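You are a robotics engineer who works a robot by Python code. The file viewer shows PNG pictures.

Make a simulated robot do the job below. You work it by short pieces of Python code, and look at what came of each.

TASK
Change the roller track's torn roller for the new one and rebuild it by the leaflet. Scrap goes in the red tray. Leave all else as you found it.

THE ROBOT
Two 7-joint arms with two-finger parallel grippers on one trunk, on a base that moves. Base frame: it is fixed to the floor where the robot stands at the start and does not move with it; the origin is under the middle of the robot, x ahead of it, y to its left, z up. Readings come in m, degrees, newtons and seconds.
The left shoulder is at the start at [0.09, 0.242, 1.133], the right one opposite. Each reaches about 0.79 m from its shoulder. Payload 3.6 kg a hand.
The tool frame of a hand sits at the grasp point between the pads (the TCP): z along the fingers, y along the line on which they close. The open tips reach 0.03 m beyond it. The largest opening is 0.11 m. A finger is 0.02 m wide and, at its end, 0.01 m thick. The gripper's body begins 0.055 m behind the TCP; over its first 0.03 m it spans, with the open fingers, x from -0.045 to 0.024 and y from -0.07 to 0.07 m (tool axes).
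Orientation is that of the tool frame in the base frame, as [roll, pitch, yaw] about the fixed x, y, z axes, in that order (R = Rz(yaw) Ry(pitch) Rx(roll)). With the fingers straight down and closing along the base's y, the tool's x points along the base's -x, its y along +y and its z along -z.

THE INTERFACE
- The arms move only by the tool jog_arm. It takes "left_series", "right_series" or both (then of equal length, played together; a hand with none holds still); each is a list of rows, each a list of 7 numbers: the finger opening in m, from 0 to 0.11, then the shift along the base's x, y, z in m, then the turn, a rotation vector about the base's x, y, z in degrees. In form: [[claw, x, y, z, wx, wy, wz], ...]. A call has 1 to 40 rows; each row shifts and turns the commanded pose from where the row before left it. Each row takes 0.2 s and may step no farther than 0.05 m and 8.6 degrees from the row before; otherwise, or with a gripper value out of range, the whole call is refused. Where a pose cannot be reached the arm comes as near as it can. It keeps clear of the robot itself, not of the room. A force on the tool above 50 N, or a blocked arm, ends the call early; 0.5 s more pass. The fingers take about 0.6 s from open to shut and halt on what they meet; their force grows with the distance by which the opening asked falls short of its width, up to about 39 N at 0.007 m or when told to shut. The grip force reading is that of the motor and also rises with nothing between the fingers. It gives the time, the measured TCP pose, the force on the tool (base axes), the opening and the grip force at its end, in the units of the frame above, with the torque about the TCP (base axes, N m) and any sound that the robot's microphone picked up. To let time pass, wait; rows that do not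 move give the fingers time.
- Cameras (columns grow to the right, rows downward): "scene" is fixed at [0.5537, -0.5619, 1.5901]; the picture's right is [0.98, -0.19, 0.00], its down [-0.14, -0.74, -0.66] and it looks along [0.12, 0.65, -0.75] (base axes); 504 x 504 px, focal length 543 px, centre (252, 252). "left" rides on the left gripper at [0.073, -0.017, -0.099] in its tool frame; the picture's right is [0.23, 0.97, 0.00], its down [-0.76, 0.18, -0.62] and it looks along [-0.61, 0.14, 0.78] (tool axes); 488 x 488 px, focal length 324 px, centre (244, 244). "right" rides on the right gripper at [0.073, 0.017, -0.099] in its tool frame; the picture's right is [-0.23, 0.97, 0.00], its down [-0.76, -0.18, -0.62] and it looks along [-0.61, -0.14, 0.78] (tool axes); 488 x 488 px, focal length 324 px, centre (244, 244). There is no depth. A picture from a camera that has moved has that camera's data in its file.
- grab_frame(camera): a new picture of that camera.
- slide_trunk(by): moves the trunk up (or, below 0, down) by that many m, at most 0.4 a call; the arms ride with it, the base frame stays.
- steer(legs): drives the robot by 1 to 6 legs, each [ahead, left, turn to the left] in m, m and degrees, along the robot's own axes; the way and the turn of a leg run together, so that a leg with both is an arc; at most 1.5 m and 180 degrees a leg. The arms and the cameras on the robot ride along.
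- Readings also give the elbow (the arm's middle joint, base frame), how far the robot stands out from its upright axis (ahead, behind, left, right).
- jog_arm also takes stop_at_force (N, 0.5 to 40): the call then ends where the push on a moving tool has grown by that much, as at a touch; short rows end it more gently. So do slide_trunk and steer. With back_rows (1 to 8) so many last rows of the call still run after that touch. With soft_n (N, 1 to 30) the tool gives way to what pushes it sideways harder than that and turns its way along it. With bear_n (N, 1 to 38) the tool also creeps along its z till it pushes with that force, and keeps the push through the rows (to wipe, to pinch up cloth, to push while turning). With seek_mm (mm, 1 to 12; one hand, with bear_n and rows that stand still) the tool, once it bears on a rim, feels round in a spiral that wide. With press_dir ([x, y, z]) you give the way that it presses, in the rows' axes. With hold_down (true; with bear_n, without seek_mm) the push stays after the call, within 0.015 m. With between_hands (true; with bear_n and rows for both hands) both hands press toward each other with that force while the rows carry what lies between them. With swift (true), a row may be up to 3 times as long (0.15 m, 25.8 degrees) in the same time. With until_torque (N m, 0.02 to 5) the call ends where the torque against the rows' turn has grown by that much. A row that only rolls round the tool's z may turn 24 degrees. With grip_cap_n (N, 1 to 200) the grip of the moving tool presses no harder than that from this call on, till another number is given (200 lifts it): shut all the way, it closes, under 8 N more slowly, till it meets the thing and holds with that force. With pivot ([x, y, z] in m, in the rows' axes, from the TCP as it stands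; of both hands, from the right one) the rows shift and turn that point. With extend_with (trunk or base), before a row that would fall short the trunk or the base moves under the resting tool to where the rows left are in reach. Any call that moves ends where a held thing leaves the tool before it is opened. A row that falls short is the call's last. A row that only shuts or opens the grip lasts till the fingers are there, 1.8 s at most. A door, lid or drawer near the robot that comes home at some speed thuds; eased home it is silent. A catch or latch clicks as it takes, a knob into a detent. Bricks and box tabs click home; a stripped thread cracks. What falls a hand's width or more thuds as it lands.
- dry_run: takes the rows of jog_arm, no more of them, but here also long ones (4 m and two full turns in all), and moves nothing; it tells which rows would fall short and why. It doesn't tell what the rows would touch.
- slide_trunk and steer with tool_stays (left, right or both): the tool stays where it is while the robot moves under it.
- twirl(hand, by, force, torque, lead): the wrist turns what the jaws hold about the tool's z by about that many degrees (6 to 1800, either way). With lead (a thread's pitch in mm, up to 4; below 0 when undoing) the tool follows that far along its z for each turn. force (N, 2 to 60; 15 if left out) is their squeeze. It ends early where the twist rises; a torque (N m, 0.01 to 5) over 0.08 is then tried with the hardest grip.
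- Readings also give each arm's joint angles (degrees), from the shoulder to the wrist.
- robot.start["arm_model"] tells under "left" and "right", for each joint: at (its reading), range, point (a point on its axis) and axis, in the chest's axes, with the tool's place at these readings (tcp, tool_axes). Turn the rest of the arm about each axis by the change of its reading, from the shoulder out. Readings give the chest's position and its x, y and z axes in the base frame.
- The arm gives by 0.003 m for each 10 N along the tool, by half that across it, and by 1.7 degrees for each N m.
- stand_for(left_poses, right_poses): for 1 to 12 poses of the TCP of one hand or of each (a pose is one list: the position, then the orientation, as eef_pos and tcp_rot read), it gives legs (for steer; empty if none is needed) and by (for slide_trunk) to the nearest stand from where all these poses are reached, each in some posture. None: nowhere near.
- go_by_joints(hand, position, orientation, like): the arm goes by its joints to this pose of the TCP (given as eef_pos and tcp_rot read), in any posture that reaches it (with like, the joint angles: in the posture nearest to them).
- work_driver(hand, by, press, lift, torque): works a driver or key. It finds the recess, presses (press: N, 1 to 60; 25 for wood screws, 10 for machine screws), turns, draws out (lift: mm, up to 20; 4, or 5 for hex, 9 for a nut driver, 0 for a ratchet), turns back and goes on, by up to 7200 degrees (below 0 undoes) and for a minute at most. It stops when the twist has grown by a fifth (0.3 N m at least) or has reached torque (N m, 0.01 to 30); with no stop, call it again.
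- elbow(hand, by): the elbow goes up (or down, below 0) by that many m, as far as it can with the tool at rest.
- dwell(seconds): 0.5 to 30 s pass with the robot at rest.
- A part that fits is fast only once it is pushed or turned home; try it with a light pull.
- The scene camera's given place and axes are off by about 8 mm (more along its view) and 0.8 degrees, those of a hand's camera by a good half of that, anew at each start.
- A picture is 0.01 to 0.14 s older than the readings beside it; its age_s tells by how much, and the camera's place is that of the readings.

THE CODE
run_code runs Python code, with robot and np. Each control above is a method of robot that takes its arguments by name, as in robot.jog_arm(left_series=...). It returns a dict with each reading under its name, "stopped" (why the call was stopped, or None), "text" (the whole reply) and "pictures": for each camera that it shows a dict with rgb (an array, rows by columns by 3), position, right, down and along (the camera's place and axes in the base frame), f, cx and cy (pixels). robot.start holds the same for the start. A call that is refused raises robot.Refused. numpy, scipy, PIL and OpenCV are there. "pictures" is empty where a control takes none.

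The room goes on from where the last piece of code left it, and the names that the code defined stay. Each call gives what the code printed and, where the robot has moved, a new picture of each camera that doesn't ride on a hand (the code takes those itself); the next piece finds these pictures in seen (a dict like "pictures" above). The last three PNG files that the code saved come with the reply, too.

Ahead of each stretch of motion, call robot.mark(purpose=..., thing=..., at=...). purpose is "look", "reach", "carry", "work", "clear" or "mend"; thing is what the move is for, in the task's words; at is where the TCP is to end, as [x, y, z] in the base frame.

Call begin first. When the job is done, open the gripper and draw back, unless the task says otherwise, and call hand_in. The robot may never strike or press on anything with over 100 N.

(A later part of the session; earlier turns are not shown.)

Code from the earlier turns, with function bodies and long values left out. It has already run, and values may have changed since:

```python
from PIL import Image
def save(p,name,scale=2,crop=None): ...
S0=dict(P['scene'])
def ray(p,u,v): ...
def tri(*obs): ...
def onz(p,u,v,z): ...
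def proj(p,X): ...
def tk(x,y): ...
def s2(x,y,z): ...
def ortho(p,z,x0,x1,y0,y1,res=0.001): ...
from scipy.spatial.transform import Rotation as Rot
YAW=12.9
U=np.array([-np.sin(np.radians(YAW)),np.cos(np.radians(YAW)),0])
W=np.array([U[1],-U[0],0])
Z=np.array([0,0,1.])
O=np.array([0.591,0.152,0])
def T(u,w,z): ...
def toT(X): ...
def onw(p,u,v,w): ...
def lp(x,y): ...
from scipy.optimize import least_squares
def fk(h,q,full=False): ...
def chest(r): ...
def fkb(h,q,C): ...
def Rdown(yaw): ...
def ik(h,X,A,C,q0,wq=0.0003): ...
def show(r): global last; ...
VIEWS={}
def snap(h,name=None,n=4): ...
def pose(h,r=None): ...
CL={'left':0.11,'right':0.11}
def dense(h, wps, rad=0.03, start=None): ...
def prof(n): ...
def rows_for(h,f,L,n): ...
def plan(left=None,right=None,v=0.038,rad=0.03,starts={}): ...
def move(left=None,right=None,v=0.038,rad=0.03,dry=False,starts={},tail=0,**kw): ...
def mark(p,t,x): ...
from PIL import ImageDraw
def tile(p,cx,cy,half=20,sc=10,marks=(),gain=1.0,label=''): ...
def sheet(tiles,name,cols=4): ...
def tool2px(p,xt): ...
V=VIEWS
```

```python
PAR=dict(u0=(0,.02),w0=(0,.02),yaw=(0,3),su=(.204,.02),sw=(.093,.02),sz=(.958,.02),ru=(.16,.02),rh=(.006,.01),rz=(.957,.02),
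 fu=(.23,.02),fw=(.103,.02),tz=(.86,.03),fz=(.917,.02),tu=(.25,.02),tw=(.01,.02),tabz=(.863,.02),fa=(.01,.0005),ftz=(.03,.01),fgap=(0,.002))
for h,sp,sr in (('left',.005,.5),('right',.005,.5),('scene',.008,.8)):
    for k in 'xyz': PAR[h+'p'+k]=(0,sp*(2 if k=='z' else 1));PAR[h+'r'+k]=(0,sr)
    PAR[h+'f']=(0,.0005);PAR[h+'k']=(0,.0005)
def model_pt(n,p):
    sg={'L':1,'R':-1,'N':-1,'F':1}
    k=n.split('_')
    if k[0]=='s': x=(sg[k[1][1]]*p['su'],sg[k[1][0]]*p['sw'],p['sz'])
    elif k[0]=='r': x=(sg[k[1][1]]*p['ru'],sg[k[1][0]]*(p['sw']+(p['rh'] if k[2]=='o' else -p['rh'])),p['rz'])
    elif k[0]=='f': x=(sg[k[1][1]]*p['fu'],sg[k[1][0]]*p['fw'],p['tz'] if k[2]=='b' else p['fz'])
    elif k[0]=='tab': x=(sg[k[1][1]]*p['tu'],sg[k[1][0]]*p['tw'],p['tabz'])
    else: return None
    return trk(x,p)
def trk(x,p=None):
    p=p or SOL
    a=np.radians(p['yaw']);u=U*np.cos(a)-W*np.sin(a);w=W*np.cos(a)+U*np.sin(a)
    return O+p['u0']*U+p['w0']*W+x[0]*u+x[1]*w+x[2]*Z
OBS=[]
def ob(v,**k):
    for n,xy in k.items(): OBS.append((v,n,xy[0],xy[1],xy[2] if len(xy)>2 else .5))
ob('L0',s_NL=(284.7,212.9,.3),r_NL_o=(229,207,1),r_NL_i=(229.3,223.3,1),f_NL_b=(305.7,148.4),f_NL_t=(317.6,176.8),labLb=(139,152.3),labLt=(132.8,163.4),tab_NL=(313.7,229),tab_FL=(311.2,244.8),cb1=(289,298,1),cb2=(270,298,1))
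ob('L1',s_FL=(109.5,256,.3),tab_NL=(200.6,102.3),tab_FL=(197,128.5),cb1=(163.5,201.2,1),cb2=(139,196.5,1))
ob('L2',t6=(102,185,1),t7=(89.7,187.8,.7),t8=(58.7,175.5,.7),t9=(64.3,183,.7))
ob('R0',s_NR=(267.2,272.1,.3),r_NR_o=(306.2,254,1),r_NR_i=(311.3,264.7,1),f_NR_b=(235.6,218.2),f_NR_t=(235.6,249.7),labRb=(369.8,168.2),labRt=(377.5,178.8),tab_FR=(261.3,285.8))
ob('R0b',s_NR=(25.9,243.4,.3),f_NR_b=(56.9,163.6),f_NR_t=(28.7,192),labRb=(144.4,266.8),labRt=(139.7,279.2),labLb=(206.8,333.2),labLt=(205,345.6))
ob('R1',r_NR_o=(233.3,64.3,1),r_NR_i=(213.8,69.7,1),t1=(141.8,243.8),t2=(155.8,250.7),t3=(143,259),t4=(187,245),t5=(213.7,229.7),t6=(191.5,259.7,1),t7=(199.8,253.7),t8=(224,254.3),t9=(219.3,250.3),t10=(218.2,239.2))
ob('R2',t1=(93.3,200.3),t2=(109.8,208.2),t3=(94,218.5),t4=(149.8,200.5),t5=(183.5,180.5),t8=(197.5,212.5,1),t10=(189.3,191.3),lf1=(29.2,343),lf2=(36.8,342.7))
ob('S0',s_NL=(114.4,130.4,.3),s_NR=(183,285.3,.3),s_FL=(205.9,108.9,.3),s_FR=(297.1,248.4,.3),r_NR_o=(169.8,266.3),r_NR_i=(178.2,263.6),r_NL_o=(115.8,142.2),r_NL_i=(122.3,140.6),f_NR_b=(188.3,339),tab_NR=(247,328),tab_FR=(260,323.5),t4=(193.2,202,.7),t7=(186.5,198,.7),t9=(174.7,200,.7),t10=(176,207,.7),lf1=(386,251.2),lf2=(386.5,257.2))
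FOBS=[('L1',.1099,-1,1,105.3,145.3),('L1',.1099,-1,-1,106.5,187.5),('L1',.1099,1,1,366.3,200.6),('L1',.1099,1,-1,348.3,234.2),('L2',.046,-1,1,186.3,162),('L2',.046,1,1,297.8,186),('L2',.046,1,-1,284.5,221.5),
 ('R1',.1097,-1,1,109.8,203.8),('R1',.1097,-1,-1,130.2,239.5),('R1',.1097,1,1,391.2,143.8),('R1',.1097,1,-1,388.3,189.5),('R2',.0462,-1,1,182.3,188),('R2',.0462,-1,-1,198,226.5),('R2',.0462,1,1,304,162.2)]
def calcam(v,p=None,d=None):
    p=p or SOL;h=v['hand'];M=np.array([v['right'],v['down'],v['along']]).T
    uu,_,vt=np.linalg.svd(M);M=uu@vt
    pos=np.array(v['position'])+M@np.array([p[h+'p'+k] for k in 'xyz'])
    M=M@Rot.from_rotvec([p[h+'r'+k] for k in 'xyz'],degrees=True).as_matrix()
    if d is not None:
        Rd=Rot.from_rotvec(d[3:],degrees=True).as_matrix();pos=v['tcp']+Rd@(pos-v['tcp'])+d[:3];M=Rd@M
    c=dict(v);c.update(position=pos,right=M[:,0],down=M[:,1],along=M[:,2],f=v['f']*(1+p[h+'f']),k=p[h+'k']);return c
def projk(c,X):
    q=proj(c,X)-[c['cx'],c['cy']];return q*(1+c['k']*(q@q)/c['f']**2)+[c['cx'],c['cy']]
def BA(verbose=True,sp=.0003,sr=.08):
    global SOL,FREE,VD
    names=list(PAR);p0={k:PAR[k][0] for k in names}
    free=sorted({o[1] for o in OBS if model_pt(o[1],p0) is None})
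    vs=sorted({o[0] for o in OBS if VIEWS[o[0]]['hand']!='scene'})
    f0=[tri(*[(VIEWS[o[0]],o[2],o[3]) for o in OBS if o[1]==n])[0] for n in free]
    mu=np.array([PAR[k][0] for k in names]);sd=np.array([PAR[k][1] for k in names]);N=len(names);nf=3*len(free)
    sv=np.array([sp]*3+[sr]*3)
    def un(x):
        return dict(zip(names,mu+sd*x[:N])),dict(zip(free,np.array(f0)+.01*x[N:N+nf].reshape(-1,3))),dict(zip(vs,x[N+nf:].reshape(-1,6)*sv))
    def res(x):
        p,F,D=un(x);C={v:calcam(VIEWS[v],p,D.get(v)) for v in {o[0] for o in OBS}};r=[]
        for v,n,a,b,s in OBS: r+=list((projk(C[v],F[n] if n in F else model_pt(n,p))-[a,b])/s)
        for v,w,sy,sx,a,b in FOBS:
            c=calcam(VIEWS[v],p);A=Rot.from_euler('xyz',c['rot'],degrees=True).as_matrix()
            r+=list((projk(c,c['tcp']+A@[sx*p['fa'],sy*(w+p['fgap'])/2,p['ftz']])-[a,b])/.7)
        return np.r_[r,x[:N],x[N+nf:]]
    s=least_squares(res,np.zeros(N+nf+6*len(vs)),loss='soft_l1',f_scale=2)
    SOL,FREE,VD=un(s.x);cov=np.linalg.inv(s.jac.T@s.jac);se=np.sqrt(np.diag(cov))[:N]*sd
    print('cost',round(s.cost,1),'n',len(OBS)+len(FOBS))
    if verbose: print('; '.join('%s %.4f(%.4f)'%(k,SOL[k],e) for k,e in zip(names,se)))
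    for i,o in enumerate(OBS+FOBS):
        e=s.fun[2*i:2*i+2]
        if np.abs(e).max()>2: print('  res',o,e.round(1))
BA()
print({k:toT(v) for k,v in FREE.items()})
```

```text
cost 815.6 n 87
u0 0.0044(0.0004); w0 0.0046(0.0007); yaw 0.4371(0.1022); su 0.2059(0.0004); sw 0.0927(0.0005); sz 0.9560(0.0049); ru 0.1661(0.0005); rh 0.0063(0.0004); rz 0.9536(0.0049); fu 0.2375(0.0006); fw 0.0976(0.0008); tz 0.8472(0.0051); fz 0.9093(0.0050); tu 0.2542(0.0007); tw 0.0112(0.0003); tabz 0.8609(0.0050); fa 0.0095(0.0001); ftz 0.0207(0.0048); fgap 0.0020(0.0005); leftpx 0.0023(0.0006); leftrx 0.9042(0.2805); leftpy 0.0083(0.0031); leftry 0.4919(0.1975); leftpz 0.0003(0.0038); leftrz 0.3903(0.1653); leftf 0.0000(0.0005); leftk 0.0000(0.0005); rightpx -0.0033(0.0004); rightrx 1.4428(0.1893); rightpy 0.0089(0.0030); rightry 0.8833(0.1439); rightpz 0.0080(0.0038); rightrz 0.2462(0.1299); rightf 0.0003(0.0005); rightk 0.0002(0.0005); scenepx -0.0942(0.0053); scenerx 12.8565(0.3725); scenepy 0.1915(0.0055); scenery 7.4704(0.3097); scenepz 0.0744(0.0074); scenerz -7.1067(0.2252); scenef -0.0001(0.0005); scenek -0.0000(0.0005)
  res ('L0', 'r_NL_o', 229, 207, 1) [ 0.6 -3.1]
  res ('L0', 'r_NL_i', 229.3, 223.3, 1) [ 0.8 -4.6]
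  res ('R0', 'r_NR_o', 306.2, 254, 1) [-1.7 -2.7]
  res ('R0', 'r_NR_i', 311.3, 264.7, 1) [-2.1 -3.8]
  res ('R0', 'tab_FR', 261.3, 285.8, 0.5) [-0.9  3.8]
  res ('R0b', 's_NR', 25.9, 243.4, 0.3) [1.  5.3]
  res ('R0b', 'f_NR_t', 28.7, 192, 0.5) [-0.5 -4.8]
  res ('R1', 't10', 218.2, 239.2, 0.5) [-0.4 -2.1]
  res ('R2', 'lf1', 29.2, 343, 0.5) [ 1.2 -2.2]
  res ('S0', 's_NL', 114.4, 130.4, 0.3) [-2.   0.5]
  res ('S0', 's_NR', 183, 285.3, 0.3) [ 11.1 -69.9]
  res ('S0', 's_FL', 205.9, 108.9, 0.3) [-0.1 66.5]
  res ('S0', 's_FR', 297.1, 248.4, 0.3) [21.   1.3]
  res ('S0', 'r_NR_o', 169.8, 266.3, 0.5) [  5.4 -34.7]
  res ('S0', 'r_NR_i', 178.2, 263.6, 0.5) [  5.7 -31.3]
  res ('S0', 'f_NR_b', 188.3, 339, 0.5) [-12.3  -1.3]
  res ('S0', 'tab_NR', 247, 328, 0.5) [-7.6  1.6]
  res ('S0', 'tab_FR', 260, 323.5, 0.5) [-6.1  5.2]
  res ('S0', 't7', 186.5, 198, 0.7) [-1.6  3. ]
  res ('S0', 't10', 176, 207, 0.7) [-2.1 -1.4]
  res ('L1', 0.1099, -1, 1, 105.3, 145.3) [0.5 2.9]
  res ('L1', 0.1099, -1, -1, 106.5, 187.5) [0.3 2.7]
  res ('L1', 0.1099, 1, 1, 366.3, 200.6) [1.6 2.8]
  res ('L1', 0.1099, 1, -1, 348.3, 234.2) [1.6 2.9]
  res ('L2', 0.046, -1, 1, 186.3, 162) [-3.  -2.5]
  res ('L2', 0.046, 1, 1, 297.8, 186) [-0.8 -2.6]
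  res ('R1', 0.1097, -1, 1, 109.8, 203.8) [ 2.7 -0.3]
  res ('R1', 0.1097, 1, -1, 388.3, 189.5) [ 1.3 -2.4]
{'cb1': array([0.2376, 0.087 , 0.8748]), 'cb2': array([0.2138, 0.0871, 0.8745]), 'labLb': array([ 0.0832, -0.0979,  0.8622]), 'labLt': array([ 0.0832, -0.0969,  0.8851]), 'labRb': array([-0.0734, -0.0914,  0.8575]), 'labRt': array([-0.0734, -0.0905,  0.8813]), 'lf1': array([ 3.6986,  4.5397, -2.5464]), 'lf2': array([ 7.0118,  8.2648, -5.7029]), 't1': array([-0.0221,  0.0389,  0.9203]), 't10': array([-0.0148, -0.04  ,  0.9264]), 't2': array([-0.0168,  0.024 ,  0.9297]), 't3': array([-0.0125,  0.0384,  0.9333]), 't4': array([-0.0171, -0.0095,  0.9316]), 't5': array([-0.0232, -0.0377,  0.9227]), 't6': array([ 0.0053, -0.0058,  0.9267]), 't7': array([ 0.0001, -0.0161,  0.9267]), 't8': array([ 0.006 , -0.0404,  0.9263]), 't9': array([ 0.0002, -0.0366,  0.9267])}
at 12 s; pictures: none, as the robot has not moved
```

```python
OBS[:]=[o for o in OBS if not o[1].startswith('lf')]
BA()
print({k:toT(v) for k,v in FREE.items()})
print({k:v.round(4) for k,v in VD.items()})
```

```text
cost 48.3 n 83
u0 0.0041(0.0003); w0 0.0066(0.0006); yaw 0.4631(0.0869); su 0.2055(0.0003); sw 0.0938(0.0003); sz 0.9531(0.0040); ru 0.1652(0.0004); rh 0.0065(0.0003); rz 0.9556(0.0040); fu 0.2349(0.0004); fw 0.1031(0.0005); tz 0.8553(0.0042); fz 0.9146(0.0041); tu 0.2540(0.0006); tw 0.0114(0.0002); tabz 0.8578(0.0042); fa 0.0096(0.0001); ftz 0.0261(0.0039); fgap 0.0027(0.0005); leftpx 0.0030(0.0005); leftrx 0.2086(0.2278); leftpy 0.0037(0.0025); leftry 0.3115(0.1730); leftpz 0.0025(0.0031); leftrz -0.0393(0.1401); leftf -0.0001(0.0005); leftk 0.0000(0.0005); rightpx -0.0020(0.0004); rightrx 0.1733(0.1484); rightpy 0.0025(0.0025); rightry 0.4792(0.1172); rightpz 0.0111(0.0031); rightrz 0.0144(0.1067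); rightf 0.0000(0.0005); rightk 0.0000(0.0005); scenepx 0.0059(0.0027); scenerx 0.3246(0.1694); scenepy 0.0046(0.0035); scenery 0.0611(0.1767); scenepz 0.0012(0.0040); scenerz -0.9182(0.1268); scenef -0.0000(0.0005); scenek -0.0000(0.0005)
  res ('L1', 0.1099, 1, 1, 366.3, 200.6) [0.8 2.8]
  res ('L1', 0.1099, 1, -1, 348.3, 234.2) [0.3 2.8]
  res ('L2', 0.046, -1, 1, 186.3, 162) [-3.  -3.8]
  res ('L2', 0.046, 1, 1, 297.8, 186) [-0.4 -2.9]
  res ('R2', 0.0462, -1, -1, 198, 226.5) [-2.3  0.3]
{'cb1': array([0.2374, 0.0887, 0.8735]), 'cb2': array([0.2135, 0.089 , 0.8734]), 'labLb': array([ 0.0839, -0.0979,  0.8664]), 'labLt': array([ 0.084 , -0.0971,  0.8886]), 'labRb': array([-0.0774, -0.0974,  0.8681]), 'labRt': array([-0.0769, -0.0962,  0.89  ]), 't1': array([-0.0161,  0.0438,  0.9149]), 't10': array([-0.0121, -0.0386,  0.9262]), 't2': array([-0.0112,  0.0282,  0.9248]), 't3': array([-0.007 ,  0.0428,  0.9288]), 't4': array([-0.0106, -0.0054,  0.9245]), 't5': array([-0.0173, -0.0345,  0.9163]), 't6': array([ 0.0063, -0.0048,  0.928 ]), 't7': array([ 0.0009, -0.0152,  0.9275]), 't8': array([ 0.0069, -0.0392,  0.9276]), 't9': array([ 0.001 , -0.0356,  0.9277])}
{'L0': array([-0.0002, -0.    , -0.    ,  0.023 ,  0.05  ,  0.0123]), 'L1': array([ 0.0002, -0.0001,  0.0001, -0.0271, -0.0482,  0.0079]), 'L2': array([-0.0001,  0.    ,  0.    , -0.0001,  0.0268, -0.0217]), 'R0': array([-0.0001, -0.    , -0.0001,  0.009 ,  0.0396,  0.0204]), 'R0b': array([ 0.    , -0.    , -0.0001,  0.0169,  0.0101, -0.0396]), 'R1': array([ 0.    ,  0.    , -0.    ,  0.0036,  0.0054,  0.0123]), 'R2': array([ 0.0002,  0.0001,  0.0001,  0.0227, -0.0497, -0.0115])}
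at 12 s; pictures: none, as the robot has not moved
```

```python
g=robot.grab_frame(camera='left');print([k for k in g if k!='pictures'])
def mount(v):
    A=Rot.from_euler('xyz',v['rot'],degrees=True).as_matrix();M=np.array([v['right'],v['down'],v['along']]).T
    return A.T@(np.array(v['position'])-v['tcp']),A.T@M
for k in V:
    if V[k]['hand']!='scene': m=mount(V[k]);print(k,m[0].round(4),m[1][:,2].round(4))
def K(u,w,z): return trk((u,w,z))
def toK(X):
    o=trk((0,0,0));d=np.array(X)-o;return np.array([d@(trk((1,0,0))-o),d@(trk((0,1,0))-o),d[2]]).round(4)
def CV(k): return calcam(VIEWS[k],None,VD.get(k))
def circ(c,u,w,z,r,n=24): return [proj(c,K(u+r*np.cos(a),w+r*np.sin(a),z)) for a in np.linspace(0,2*np.pi,n,endpoint=False)]
ts=[]
for k,w,hf in (('R1',-1,25),('R2',-1,25),('R2',1,25),('L2',1,25),('S0',-1,12),('S0',1,12)):
    c=CV(k);w=w*SOL['sw'];m=circ(c,0,w,.9556,.01,12)+circ(c,0,w,.969,.01,12)+[proj(c,K(0,w,.988))]
    cc=proj(c,K(0,w,.97));ts.append(tile(c,cc[0],cc[1],hf,400//(2*hf),m,1.3,k))
sheet(ts,'a.png',3)
```

```text
['stopped', 'text', 'taken']
L0 [ 0.0736 -0.0172 -0.0985] [-0.6068  0.1387  0.7826]
R0 [ 0.0729  0.0163 -0.0978] [-0.6058 -0.1447  0.7823]
R0b [ 0.0743  0.0172 -0.0989] [-0.606  -0.1404  0.7829]
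L1 [ 0.0738 -0.0188 -0.0989] [-0.6061  0.1406  0.7828]
R1 [ 0.0742  0.0163 -0.0973] [-0.6068 -0.1412  0.7821]
L2 [ 0.0723 -0.0172 -0.099 ] [-0.6064  0.1383  0.7831]
R2 [ 0.0744  0.017  -0.0974] [-0.6076 -0.1388  0.7821]
at 12 s; pictures: a.png
```

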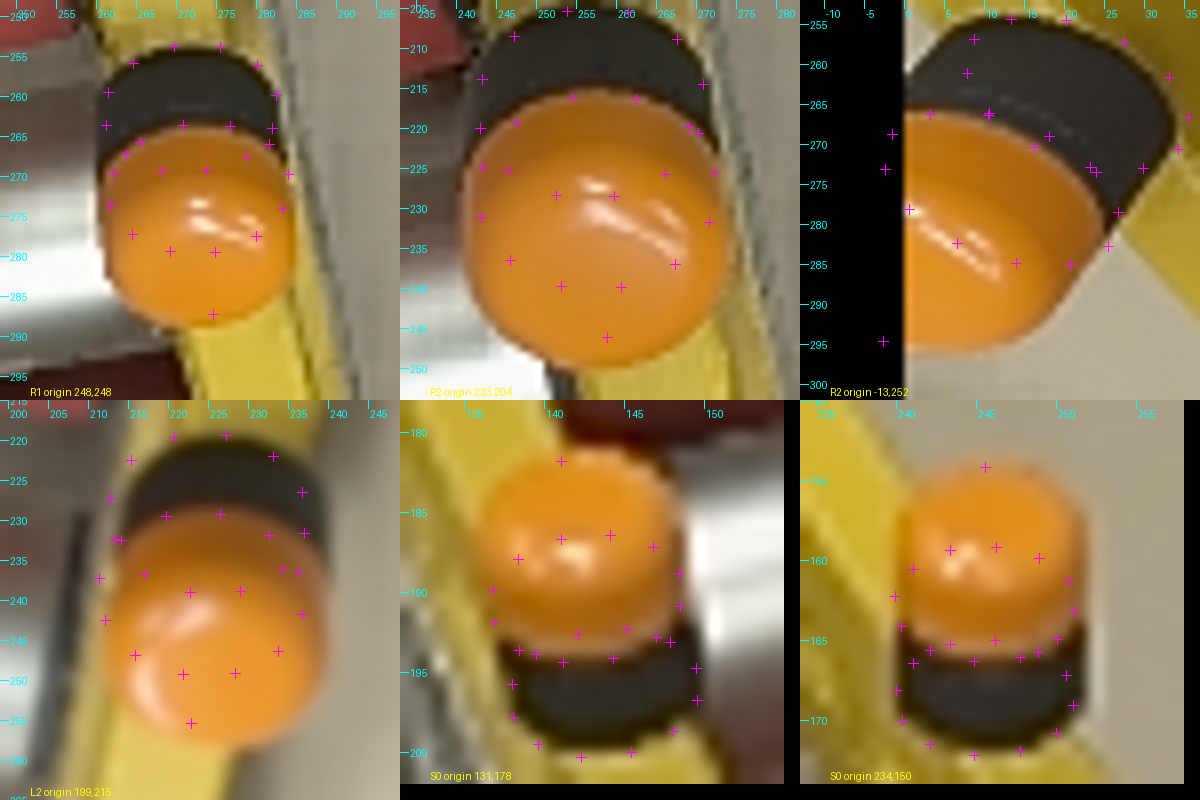

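```python
MP={'left':np.array([.0734,-.017,-.0987]),'right':np.array([.0734,.017,-.0987])}
MM={}
for h in ('left','right'):
    M=np.mean([mount(V[k])[1] for k in V if V[k]['hand']==h],0)
    MM[h]=M
Ms=np.diag([1,-1,1])@MM['right']@np.diag([-1,1,1]);M=(MM['left']+Ms)/2;uu,_,vt=np.linalg.svd(M);MM['left']=uu@vt;MM['right']=np.diag([1,-1,1])@MM['left']@np.diag([-1,1,1])
print(MM['left'].T.round(4))
def fixview(v):
    h=v['hand']
    if h=='scene': return v
    v.setdefault('tcp_read',v['tcp']);v.setdefault('rot_read',v['rot'])
    M=np.array([v['right'],v['down'],v['along']]).T;uu,_,vt=np.linalg.svd(M);A=uu@vt@MM[h].T
    v['A']=A;v['tcp']=np.array(v['position'])-A@MP[h];v['rot']=Rot.from_matrix(A).as_euler('xyz',degrees=True);return v
for k in V: fixview(V[k])
_snap=snap
def snap(h,name=None,n=4): return fixview(_snap(h,name,n))
for k in V:
    if k!='S0': print(k,toK(V[k]['tcp']),toK(V[k]['tcp_read']),V[k]['rot'].round(2),V[k]['rot_read'])
BA(sp=.0008,sr=.1)
print({k:v.round(4) for k,v in VD.items()})
```

```text
[[ 0.2274  0.9738  0.0017]
 [-0.7619  0.179  -0.6225]
 [-0.6065  0.1402  0.7826]]
L0 [ 0.1722 -0.1502  1.0516] [ 0.1726 -0.1499  1.0518] [179.98   0.02 179.96] [179.9, 0.0, -180.0]
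R0 [-0.1614 -0.2312  1.0839] [-0.1601 -0.2313  1.0848] [-179.8    -0.02  179.94] [-180.0, 0.0, -179.9]
R0b [-0.2202 -0.3188  1.0898] [-0.2193 -0.3184  1.0896] [-179.78    0.17  -90.09] [-179.8, 0.2, -90.1]
L1 [ 0.2854 -0.0251  1.0524] [ 0.2872 -0.0247  1.0522] [-180.     -0.02 -167.16] [-180.0, 0.0, -167.2]
R1 [-0.1354 -0.1003  1.0884] [-0.1346 -0.1011  1.0897] [-179.73    0.23  -77.3 ] [-179.8, 0.2, -77.3]
L2 [0.0829 0.0875 1.0697] [0.084  0.0879 1.0695] [-179.81   -0.02  102.73] [-179.9, 0.0, 102.8]
R2 [-0.0606 -0.0993  1.0543] [-0.0597 -0.0991  1.0555] [-179.97   -0.03  -76.95] [-179.9, -0.1, -77.0]
cost 13.6 n 83
u0 0.0033(0.0005); w0 0.0069(0.0008); yaw 0.3150(0.1108); su 0.2051(0.0005); sw 0.0940(0.0004); sz 0.9534(0.0041); ru 0.1646(0.0005); rh 0.0065(0.0003); rz 0.9559(0.0041); fu 0.2345(0.0006); fw 0.1034(0.0006); tz 0.8563(0.0043); fz 0.9152(0.0041); tu 0.2539(0.0007); tw 0.0114(0.0002); tabz 0.8587(0.0043); fa 0.0096(0.0001); ftz 0.0249(0.0039); fgap 0.0021(0.0004); leftpx 0.0014(0.0006); leftrx 0.0482(0.2433); leftpy 0.0040(0.0025); leftry 0.3811(0.2050); leftpz 0.0019(0.0031); leftrz 0.1610(0.1243); leftf 0.0000(0.0005); leftk -0.0000(0.0005); rightpx -0.0024(0.0004); rightrx -0.1007(0.1828); rightpy 0.0011(0.0025); rightry 0.4203(0.1560); rightpz 0.0118(0.0031); rightrz 0.0197(0.1163); rightf -0.0000(0.0005); rightk 0.0000(0.0005); scenepx 0.0033(0.0028); scenerx 0.2252(0.1887); scenepy 0.0033(0.0036); scenery 0.2374(0.1869); scenepz 0.0000(0.0044); scenerz -0.8325(0.1412); scenef -0.0000(0.0005); scenek -0.0000(0.0005)
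{'L0': array([-0.0005, -0.    , -0.    ,  0.017 ,  0.0387,  0.0197]), 'L1': array([ 0.0006, -0.0003, -0.    , -0.0274, -0.0277,  0.0176]), 'L2': array([ 0.0003, -0.0001,  0.    , -0.0063, -0.0098,  0.0109]), 'R0': array([-0.0002,  0.0003, -0.0001,  0.0256,  0.0199,  0.0164]), 'R0b': array([-0.0001, -0.0001, -0.0003,  0.0008,  0.0116, -0.0054]), 'R1': array([-0.0004, -0.    ,  0.0001,  0.0091,  0.0162,  0.0021]), 'R2': array([ 0.0003,  0.0003,  0.0003,  0.0157, -0.0175, -0.002 ])}
at 12 s; pictures: none, as the robot has not moved
```

```python
BA(sp=.00003,sr=.005)
BA(sp=.0003,sr=.03,verbose=False)
BA(sp=.0005,sr=.05)
```

```text
cost 27.0 n 83
u0 0.0036(0.0002); w0 0.0065(0.0004); yaw 0.4050(0.0663); su 0.2052(0.0002); sw 0.0936(0.0002); sz 0.9542(0.0040); ru 0.1649(0.0003); rh 0.0065(0.0003); rz 0.9566(0.0040); fu 0.2345(0.0003); fw 0.1031(0.0005); tz 0.8570(0.0041); fz 0.9161(0.0041); tu 0.2540(0.0004); tw 0.0114(0.0003); tabz 0.8592(0.0041); fa 0.0097(0.0001); ftz 0.0241(0.0040); fgap 0.0024(0.0004); leftpx 0.0011(0.0004); leftrx 0.2887(0.1946); leftpy 0.0051(0.0025); leftry 0.5263(0.1317); leftpz 0.0009(0.0031); leftrz 0.0337(0.1059); leftf 0.0000(0.0005); leftk 0.0000(0.0005); rightpx -0.0027(0.0002); rightrx -0.0097(0.1088); rightpy 0.0019(0.0025); rightry 0.5300(0.0657); rightpz 0.0106(0.0031); rightrz -0.0043(0.0830); rightf -0.0001(0.0005); rightk -0.0000(0.0005); scenepx 0.0058(0.0025); scenerx 0.3306(0.1567); scenepy 0.0043(0.0034); scenery 0.0602(0.1690); scenepz 0.0017(0.0038); scenerz -0.8538(0.1172); scenef -0.0000(0.0005); scenek -0.0000(0.0005)
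cost 18.0 n 83
cost 15.4 n 83
u0 0.0033(0.0004); w0 0.0067(0.0006); yaw 0.3385(0.0917); su 0.2051(0.0004); sw 0.0939(0.0004); sz 0.9535(0.0040); ru 0.1647(0.0004); rh 0.0065(0.0003); rz 0.9560(0.0040); fu 0.2345(0.0005); fw 0.1033(0.0006); tz 0.8565(0.0042); fz 0.9153(0.0041); tu 0.2539(0.0006); tw 0.0114(0.0002); tabz 0.8588(0.0042); fa 0.0096(0.0001); ftz 0.0249(0.0039); fgap 0.0021(0.0004); leftpx 0.0014(0.0005); leftrx 0.0767(0.2241); leftpy 0.0041(0.0025); leftry 0.4107(0.1753); leftpz 0.0018(0.0031); leftrz 0.1334(0.1166); leftf -0.0000(0.0005); leftk 0.0000(0.0005); rightpx -0.0025(0.0003); rightrx -0.0773(0.1520); rightpy 0.0012(0.0025); rightry 0.4606(0.1200); rightpz 0.0117(0.0031); rightrz 0.0205(0.1054); rightf -0.0000(0.0005); rightk 0.0000(0.0005); scenepx 0.0038(0.0027); scenerx 0.2515(0.1757); scenepy 0.0036(0.0035); scenery 0.1978(0.1789); scenepz 0.0003(0.0041); scenerz -0.8434(0.1298); scenef -0.0000(0.0005); scenek -0.0000(0.0005)
at 12 s; pictures: none, as the robot has not moved
```

```python
EST={}
def est(h):
    key=(last['t'],h)
    if key not in EST:
        v=snap(h,n=1);X,A=pose_read(h)
        EST[key]=(.7*v['tcp']+.3*X,Rot.from_matrix([v['A'],A]).mean(weights=[.7,.3]).as_matrix())
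    return EST[key]
def pose_read(h,r=None):
    r=r or last
    return np.array(r[h+'_eef_pos']),Rot.from_euler('xyz',r[h+'_tcp_rot'],degrees=True).as_matrix()
def pose(h,r=None): return est(h)
def show(r):
    global last
    last=r
    s='t=%.1f stopped=%s'%(r['t'],r['stopped'])
    for h in ('left','right'):
        X,A=est(h);e=Rot.from_matrix(A@Rdown(0).T).as_euler('ZYX',degrees=True)
        tz=A[:,2];F=np.array(r[h+'_contact_force']);M=np.array(r[h+'_ft_torque'])
        s+='\n %s K=%s yaw=%.2f lean(u,w)=%.2f,%.2f F(u,w,z)=%s M=%s open=%.4f g=%.1f q=%s'%(h[0],toK(X),(e[0]-YAW-SOL['yaw'])%360,np.degrees(tz@U),np.degrees(tz@W),np.round([F@U,F@W,F[2]],1),np.round([M@U,M@W,M[2]],2),r[h+'_width'],r[h+'_finger_force'],np.round(r[h+'_joint angles']).astype(int))
    known=('t:','left_','right_','trunk travel','robot x','stands out','chest','left joints allow','right joints allow')
    ex=[l for l in r['text'].split('\n') if not l.startswith(known)]
    if ex: s+='\n | '+' | '.join(ex)
    print(s);return r
def RK(a): return Rdown(a+YAW+SOL['yaw'])
RL,RR=RK(90),RK(270)
FT=.025
a=dict(left=[(K(0,.094,.960+FT),RL,.04)],right=[(K(0,-.094,.960+FT),RR,.04)])
move(**a,dry=True)
```

```text
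5 every row is in reach
at 12 s; pictures: scene
```

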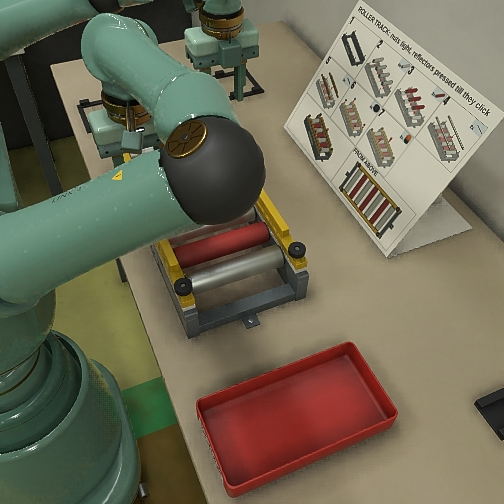

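```python
mark('reach','reflectors',K(0,-.094,.985))
move(**a,v=.028)
save(snap('left','L3'),'l.png');save(snap('right','R3'),'r.png')
```

```text
t=14.0 stopped=None
 l K=[0.0001 0.0948 0.9862] yaw=90.02 lean(u,w)=0.04,0.10 F(u,w,z)=[ 0.1 -0.8 -0.9] M=[-0.01  0.01 -0.03] open=0.0404 g=0.1 q=[  95    8  -72   79  129 -132   28]
 r K=[ 0.0011 -0.0953  0.985 ] yaw=269.79 lean(u,w)=0.32,0.11 F(u,w,z)=[ 0.3 -0.3  0.2] M=[ 0.05 -0.03  0.01] open=0.0400 g=0.1 q=[121  11 -99 119 132 -91  41]
at 14 s; pictures: scene, l.png, r.png
```

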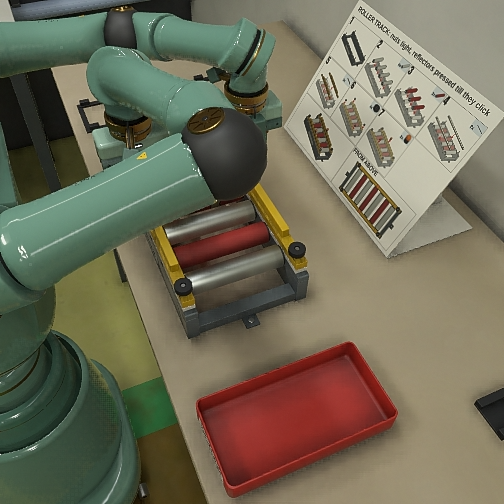

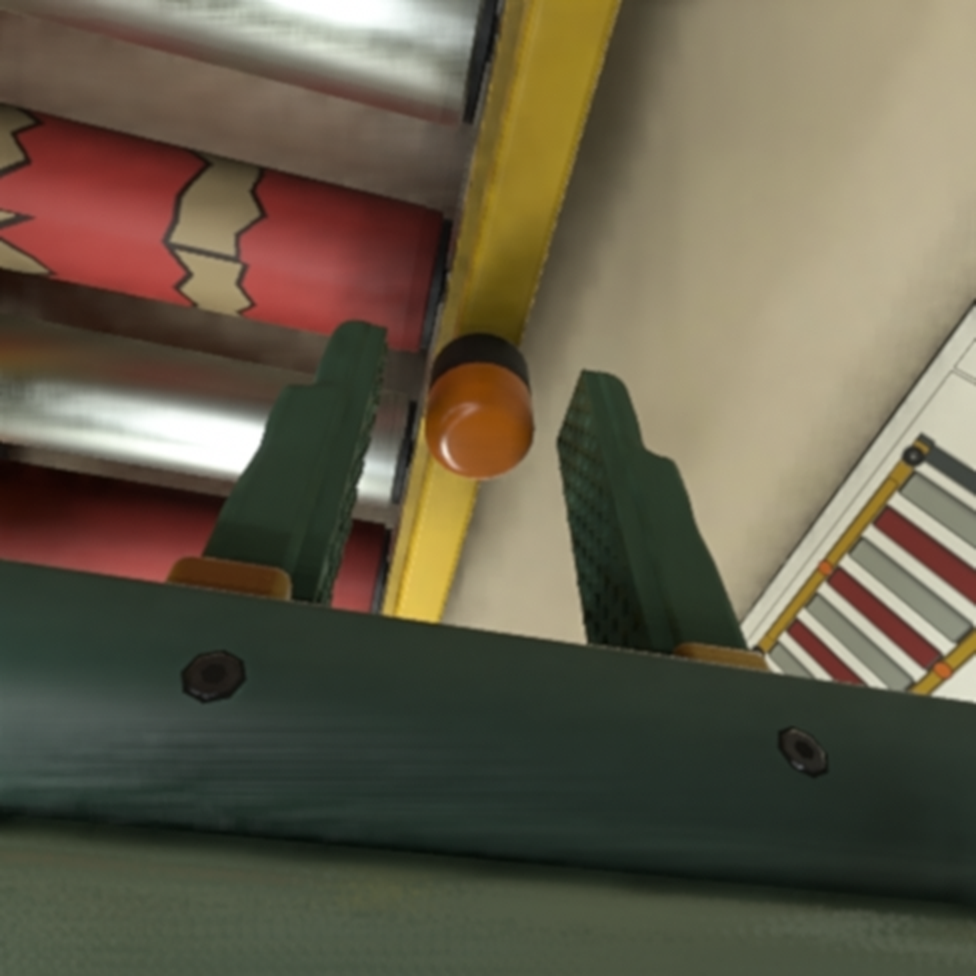

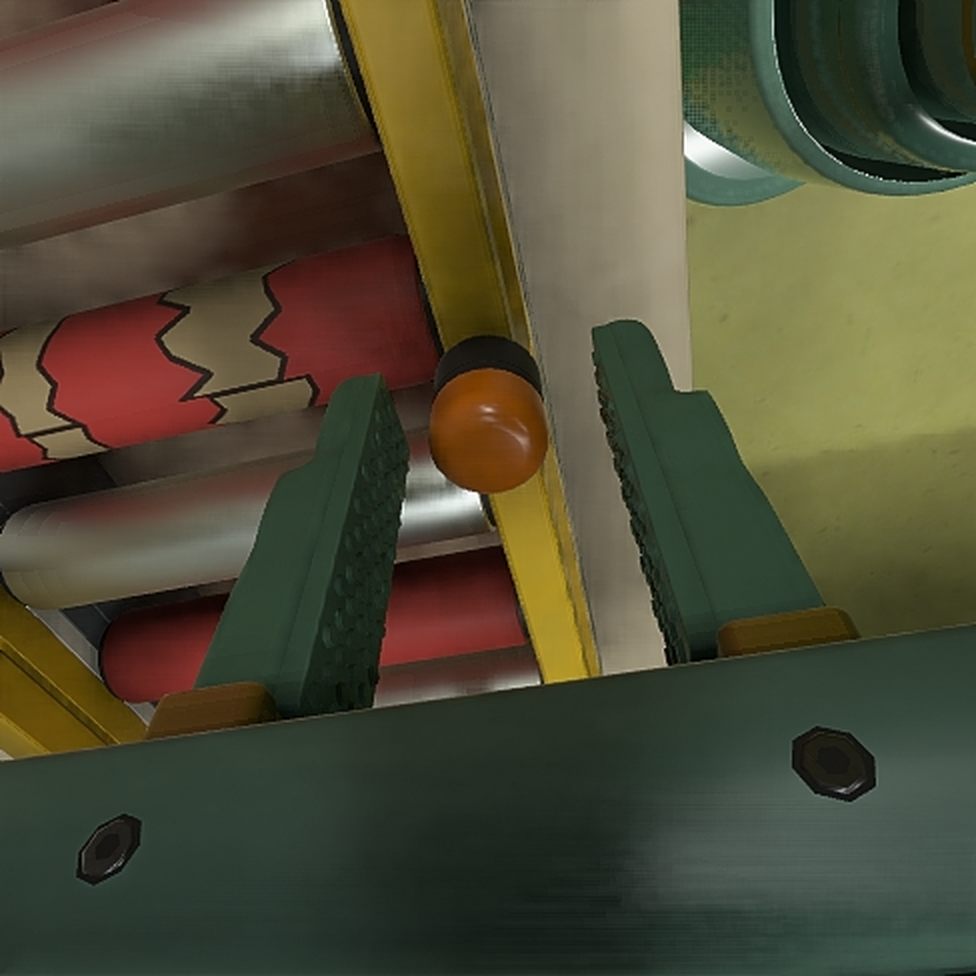

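```python
def jog(left=None,right=None,**kw):
    a={}
    if left: a['left_series']=[[float(x) for x in r] for r in left]
    if right: a['right_series']=[[float(x) for x in r] for r in right]
    r=robot.jog_arm(**a,**kw)
    for k in a: CL[k[:-7]]=a[k][-1][0]
    return show(r)
def row(c,u=0,w=0,z=0,rot=(0,0,0)):
    return [c]+list(K(u,w,z)-K(0,0,0))+list(rot)
mark('reach','reflectors',K(0,-.094,.985))
jog(left=[row(.012,0,-.0003,0)],right=[row(.012,0,.0007,0)])
snap('left','L4');snap('right','R4')
```

```text
t=14.5 stopped=None
 l K=[0.0002 0.0953 0.9861] yaw=90.02 lean(u,w)=0.05,0.17 F(u,w,z)=[-1.3  2.2  1.7] M=[ 0.02 -0.06  0.  ] open=0.0209 g=35.6 q=[  95    8  -72   79  129 -132   28]
 r K=[ 0.0014 -0.0934  0.9851] yaw=269.86 lean(u,w)=0.33,0.09 F(u,w,z)=[0.8 1.8 0.5] M=[-0.04  0.01  0.01] open=0.0210 g=34.3 q=[121  11 -99 119 132 -92  41]
at 15 s; pictures: scene
```

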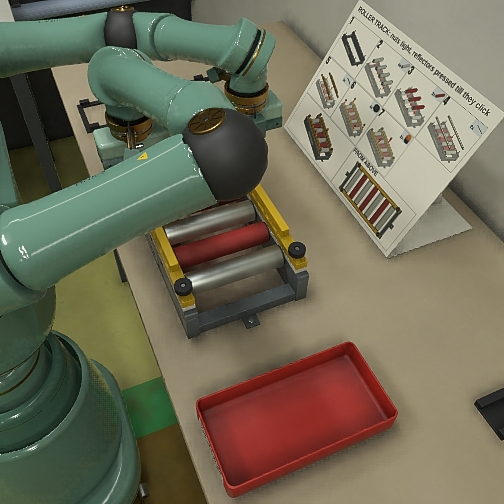

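```python
G={'refL':est('left'),'refR':est('right')}
mark('work','reflectors',K(0,-.094,1.015))
jog(left=[row(.012,z=.005)]*6,right=[row(.012,z=.005)]*6,stop_at_force=30)
save(snap('left','L5'),'l.png');save(snap('right','R5'),'r.png')
```

```text
t=16.8 stopped=None
 l K=[-0.0005  0.0935  1.0159] yaw=90.07 lean(u,w)=-0.02,0.15 F(u,w,z)=[ 0.7 -0.2 -0.2] M=[ 0.04 -0.    0.  ] open=0.0209 g=34.4 q=[ 100    8  -73   78  134 -134   29]
 r K=[ 0.0016 -0.0926  1.0147] yaw=269.80 lean(u,w)=0.31,-0.00 F(u,w,z)=[-0.1 -0.5 -1.3] M=[ 0.01 -0.01  0.01] open=0.0210 g=35.0 q=[125  12 -97 118 138 -94  40]
 | heard: pop, pop
at 17 s; pictures: scene, l.png, r.png
```

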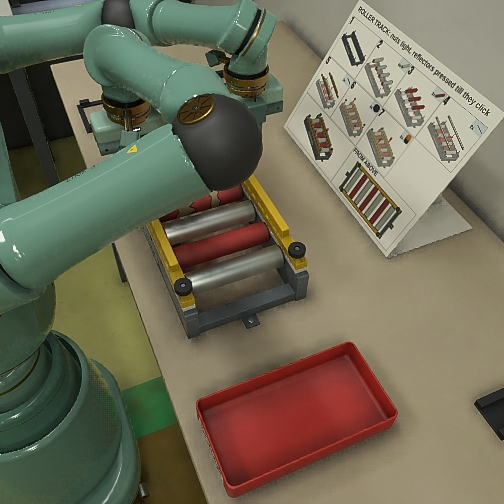

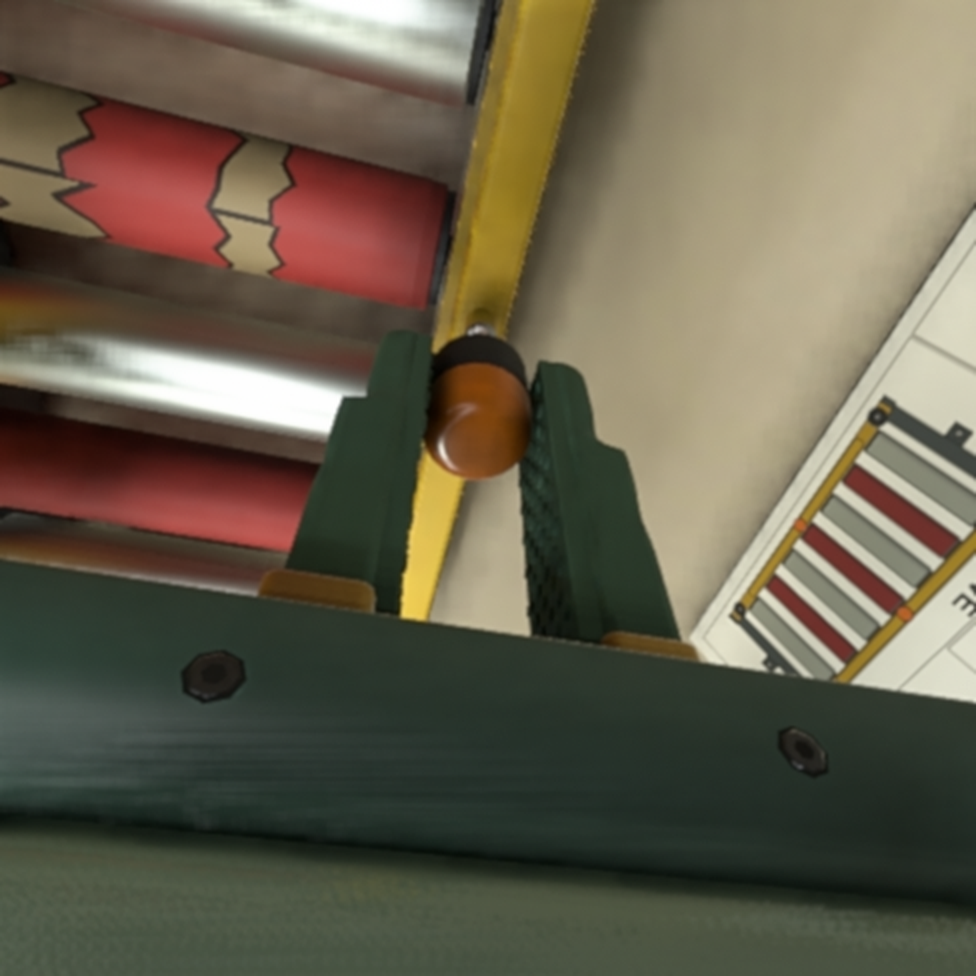

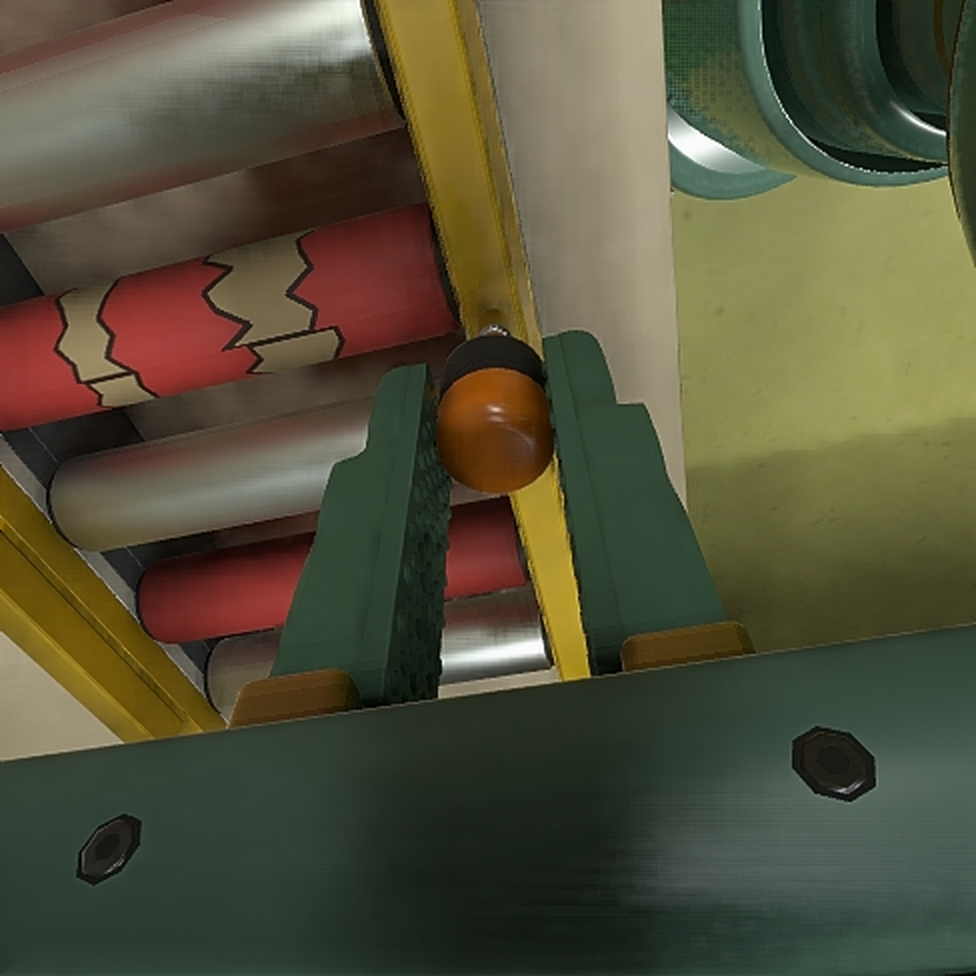

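```python
ts=[]
for k,w in (('L5',1),('R5',-1)):
    c=CV(k);m=[proj(c,K(0,w*.094,z)) for z in (.956,.961,.966)];ts.append(tile(c,m[0][0],m[0][1],15,16,m,1.4,k))
p=snap('scene');c=calcam(p);cc=proj(c,K(0,.094,.98));ts.append(tile(c,cc[0],cc[1],24,10,(),1.2))
sheet(ts,'a.png',3)
c=CV('L1')
for n,(x,y,z) in dict(axtip=(268.5,100,.886),endA=(296,105,.886),rack=(305,180,.866)).items(): print(n,toK(onz(c,x,y,z)))
c=CV('S0')
for n,(x,y,z) in dict(tray1=(393,803,.895),tray2=(702,683,.895),tray3=(797,826,.895),tray4=(462,980,.895),leafBL=(570,256,.862),leafBR=(776,514,.862),edge1=(160,290,.8565),edge2=(415,1005,.8565),newA=(268,241,.886)).items(): print(n,toK(onz(c,x/2,y/2,z)))
print('leaf',toK(tri((CV('S0'),284,127.5),(CV('R2'),36.8,342.7))[0]),toK(tri((CV('S0'),386.5,257.2),(CV('L5'),693/2,640/2))[0]))
```

```text
axtip [ 0.3068 -0.0327  0.886 ]
endA [ 0.3288 -0.0339  0.886 ]
rack [0.364  0.0351 0.866 ]
tray1 [-0.3577 -0.1313  0.895 ]
tray2 [-0.3578  0.112   0.895 ]
tray3 [-0.4808  0.1139  0.895 ]
tray4 [-0.4841 -0.1317  0.895 ]
leafBL [0.198  0.2741 0.862 ]
leafBR [-0.2159  0.2766  0.862 ]
edge1 [ 0.3195 -0.1578  0.8565]
edge2 [-0.4748 -0.1609  0.8565]
newA [ 0.3194 -0.034   0.886 ]
leaf [0.2048 0.2748 0.8599] [-0.2146  0.2759  0.8619]
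at 17 s; pictures: a.png
```

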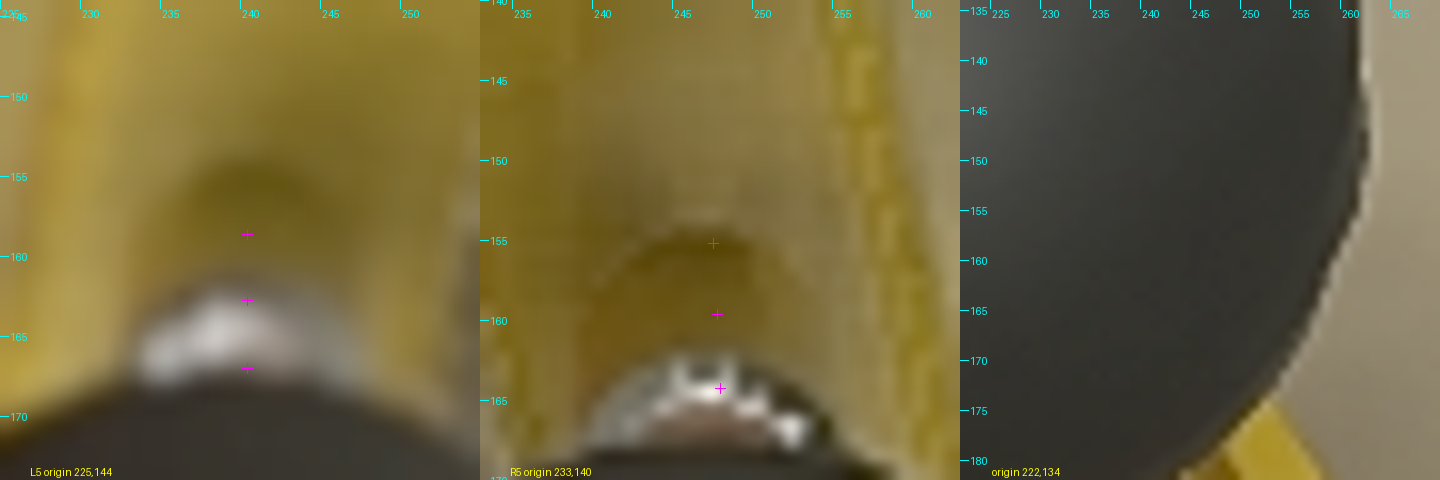

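```python
mark('carry','reflectors',K(-.29,.035,.886))
a=dict(left=[(K(.05,.085,1.025),RL,None),(K(.29,.035,1.025),None,None),(K(.29,.035,.90),None,None)],
       right=[(K(-.05,-.075,1.025),RR,None),(K(-.29,.035,1.025),None,None),(K(-.29,.035,.90),None,None)])
move(**a,rad=.05,dry=True)
move(**a,rad=.05)
save(snap('left','L6'),'l.png');save(snap('right','R6'),'r.png')
```

```text
14 every row is in reach
t=20.2 stopped=None
 l K=[0.2899 0.0355 0.8999] yaw=90.06 lean(u,w)=-0.07,0.16 F(u,w,z)=[ 0.  -1.   0.3] M=[-0.02 -0.   -0.01] open=0.0209 g=35.1 q=[  70   57  -58  112  120 -124    2]
 r K=[-0.2892  0.0336  0.9009] yaw=269.89 lean(u,w)=-0.24,0.12 F(u,w,z)=[-0.  -0.3 -0.1] M=[-0.02  0.01  0.01] open=0.0210 g=34.9 q=[102  59 -99 111 117 -99  -7]
at 20 s; pictures: scene, l.png, r.png
```

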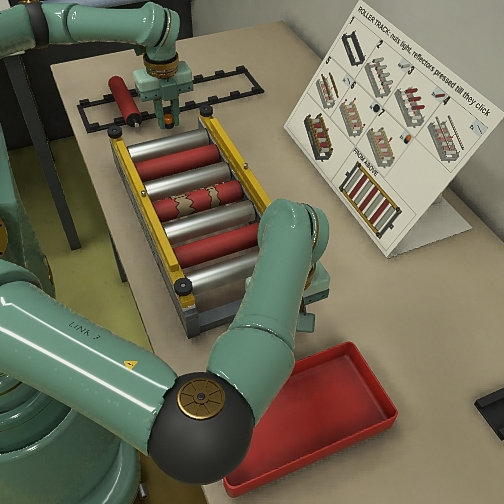

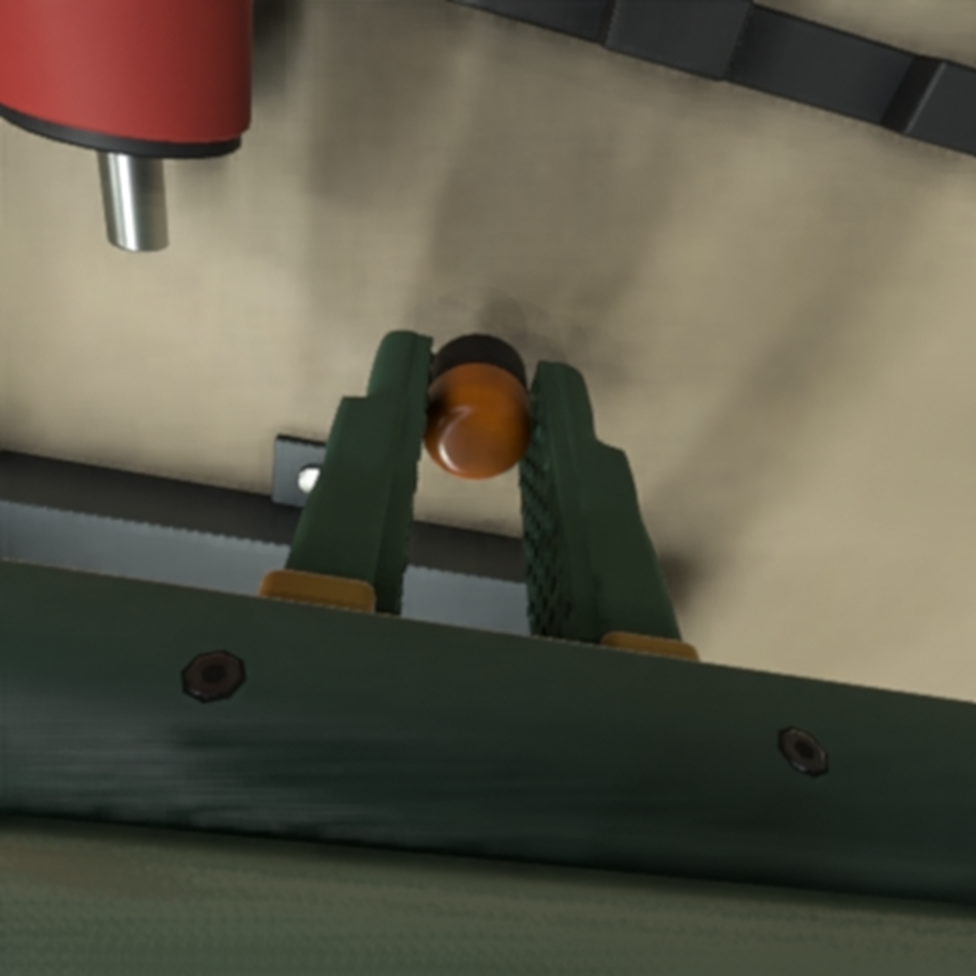

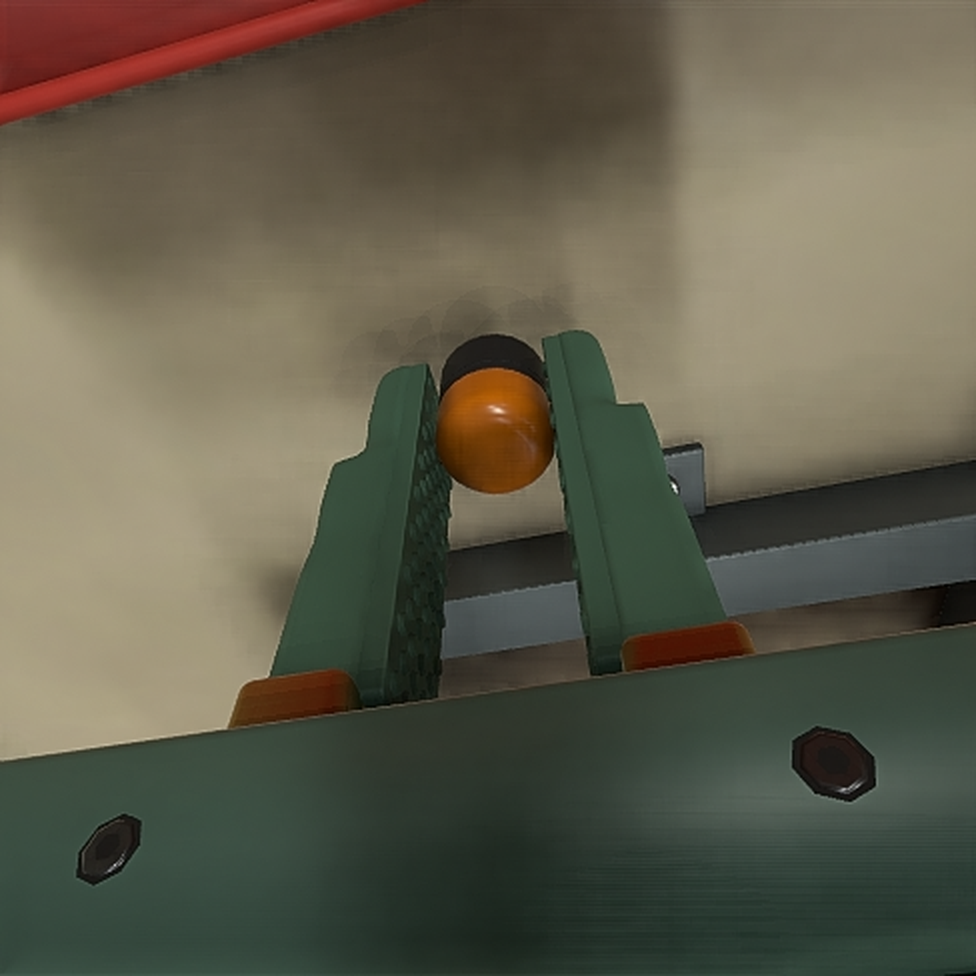

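```python
jog(left=[row(.012,z=-.0045),row(.012,z=-.0045)]+[row(.012,z=-.002)]*5,right=[row(.012,z=-.0055),row(.012,z=-.0055)]+[row(.012,z=-.002)]*5,stop_at_force=3)
```

```text
t=22.2 stopped=stopped in row 7 (right hand): the force on the tool changed by as much as was asked; the commanded pose now lies on the row's line, as far along as the tool got
 l K=[0.29   0.0342 0.8857] yaw=90.10 lean(u,w)=-0.14,0.09 F(u,w,z)=[-0.1  0.1 -0.4] M=[-0.    0.01  0.02] open=0.0209 g=34.6 q=[  67   57  -58  111  116 -122    1]
 r K=[-0.2912  0.035   0.8823] yaw=269.93 lean(u,w)=-0.27,0.08 F(u,w,z)=[-0.5 -0.6  2.1] M=[ 0.01  0.02 -0.04] open=0.0210 g=35.1 q=[100  58 -99 111 114 -97  -8]
 | stopped in row 7 (right hand): the force on the tool changed by as much as was asked; the commanded pose now lies on the row's line, as far along as the tool got
at 22 s; pictures: scene
```

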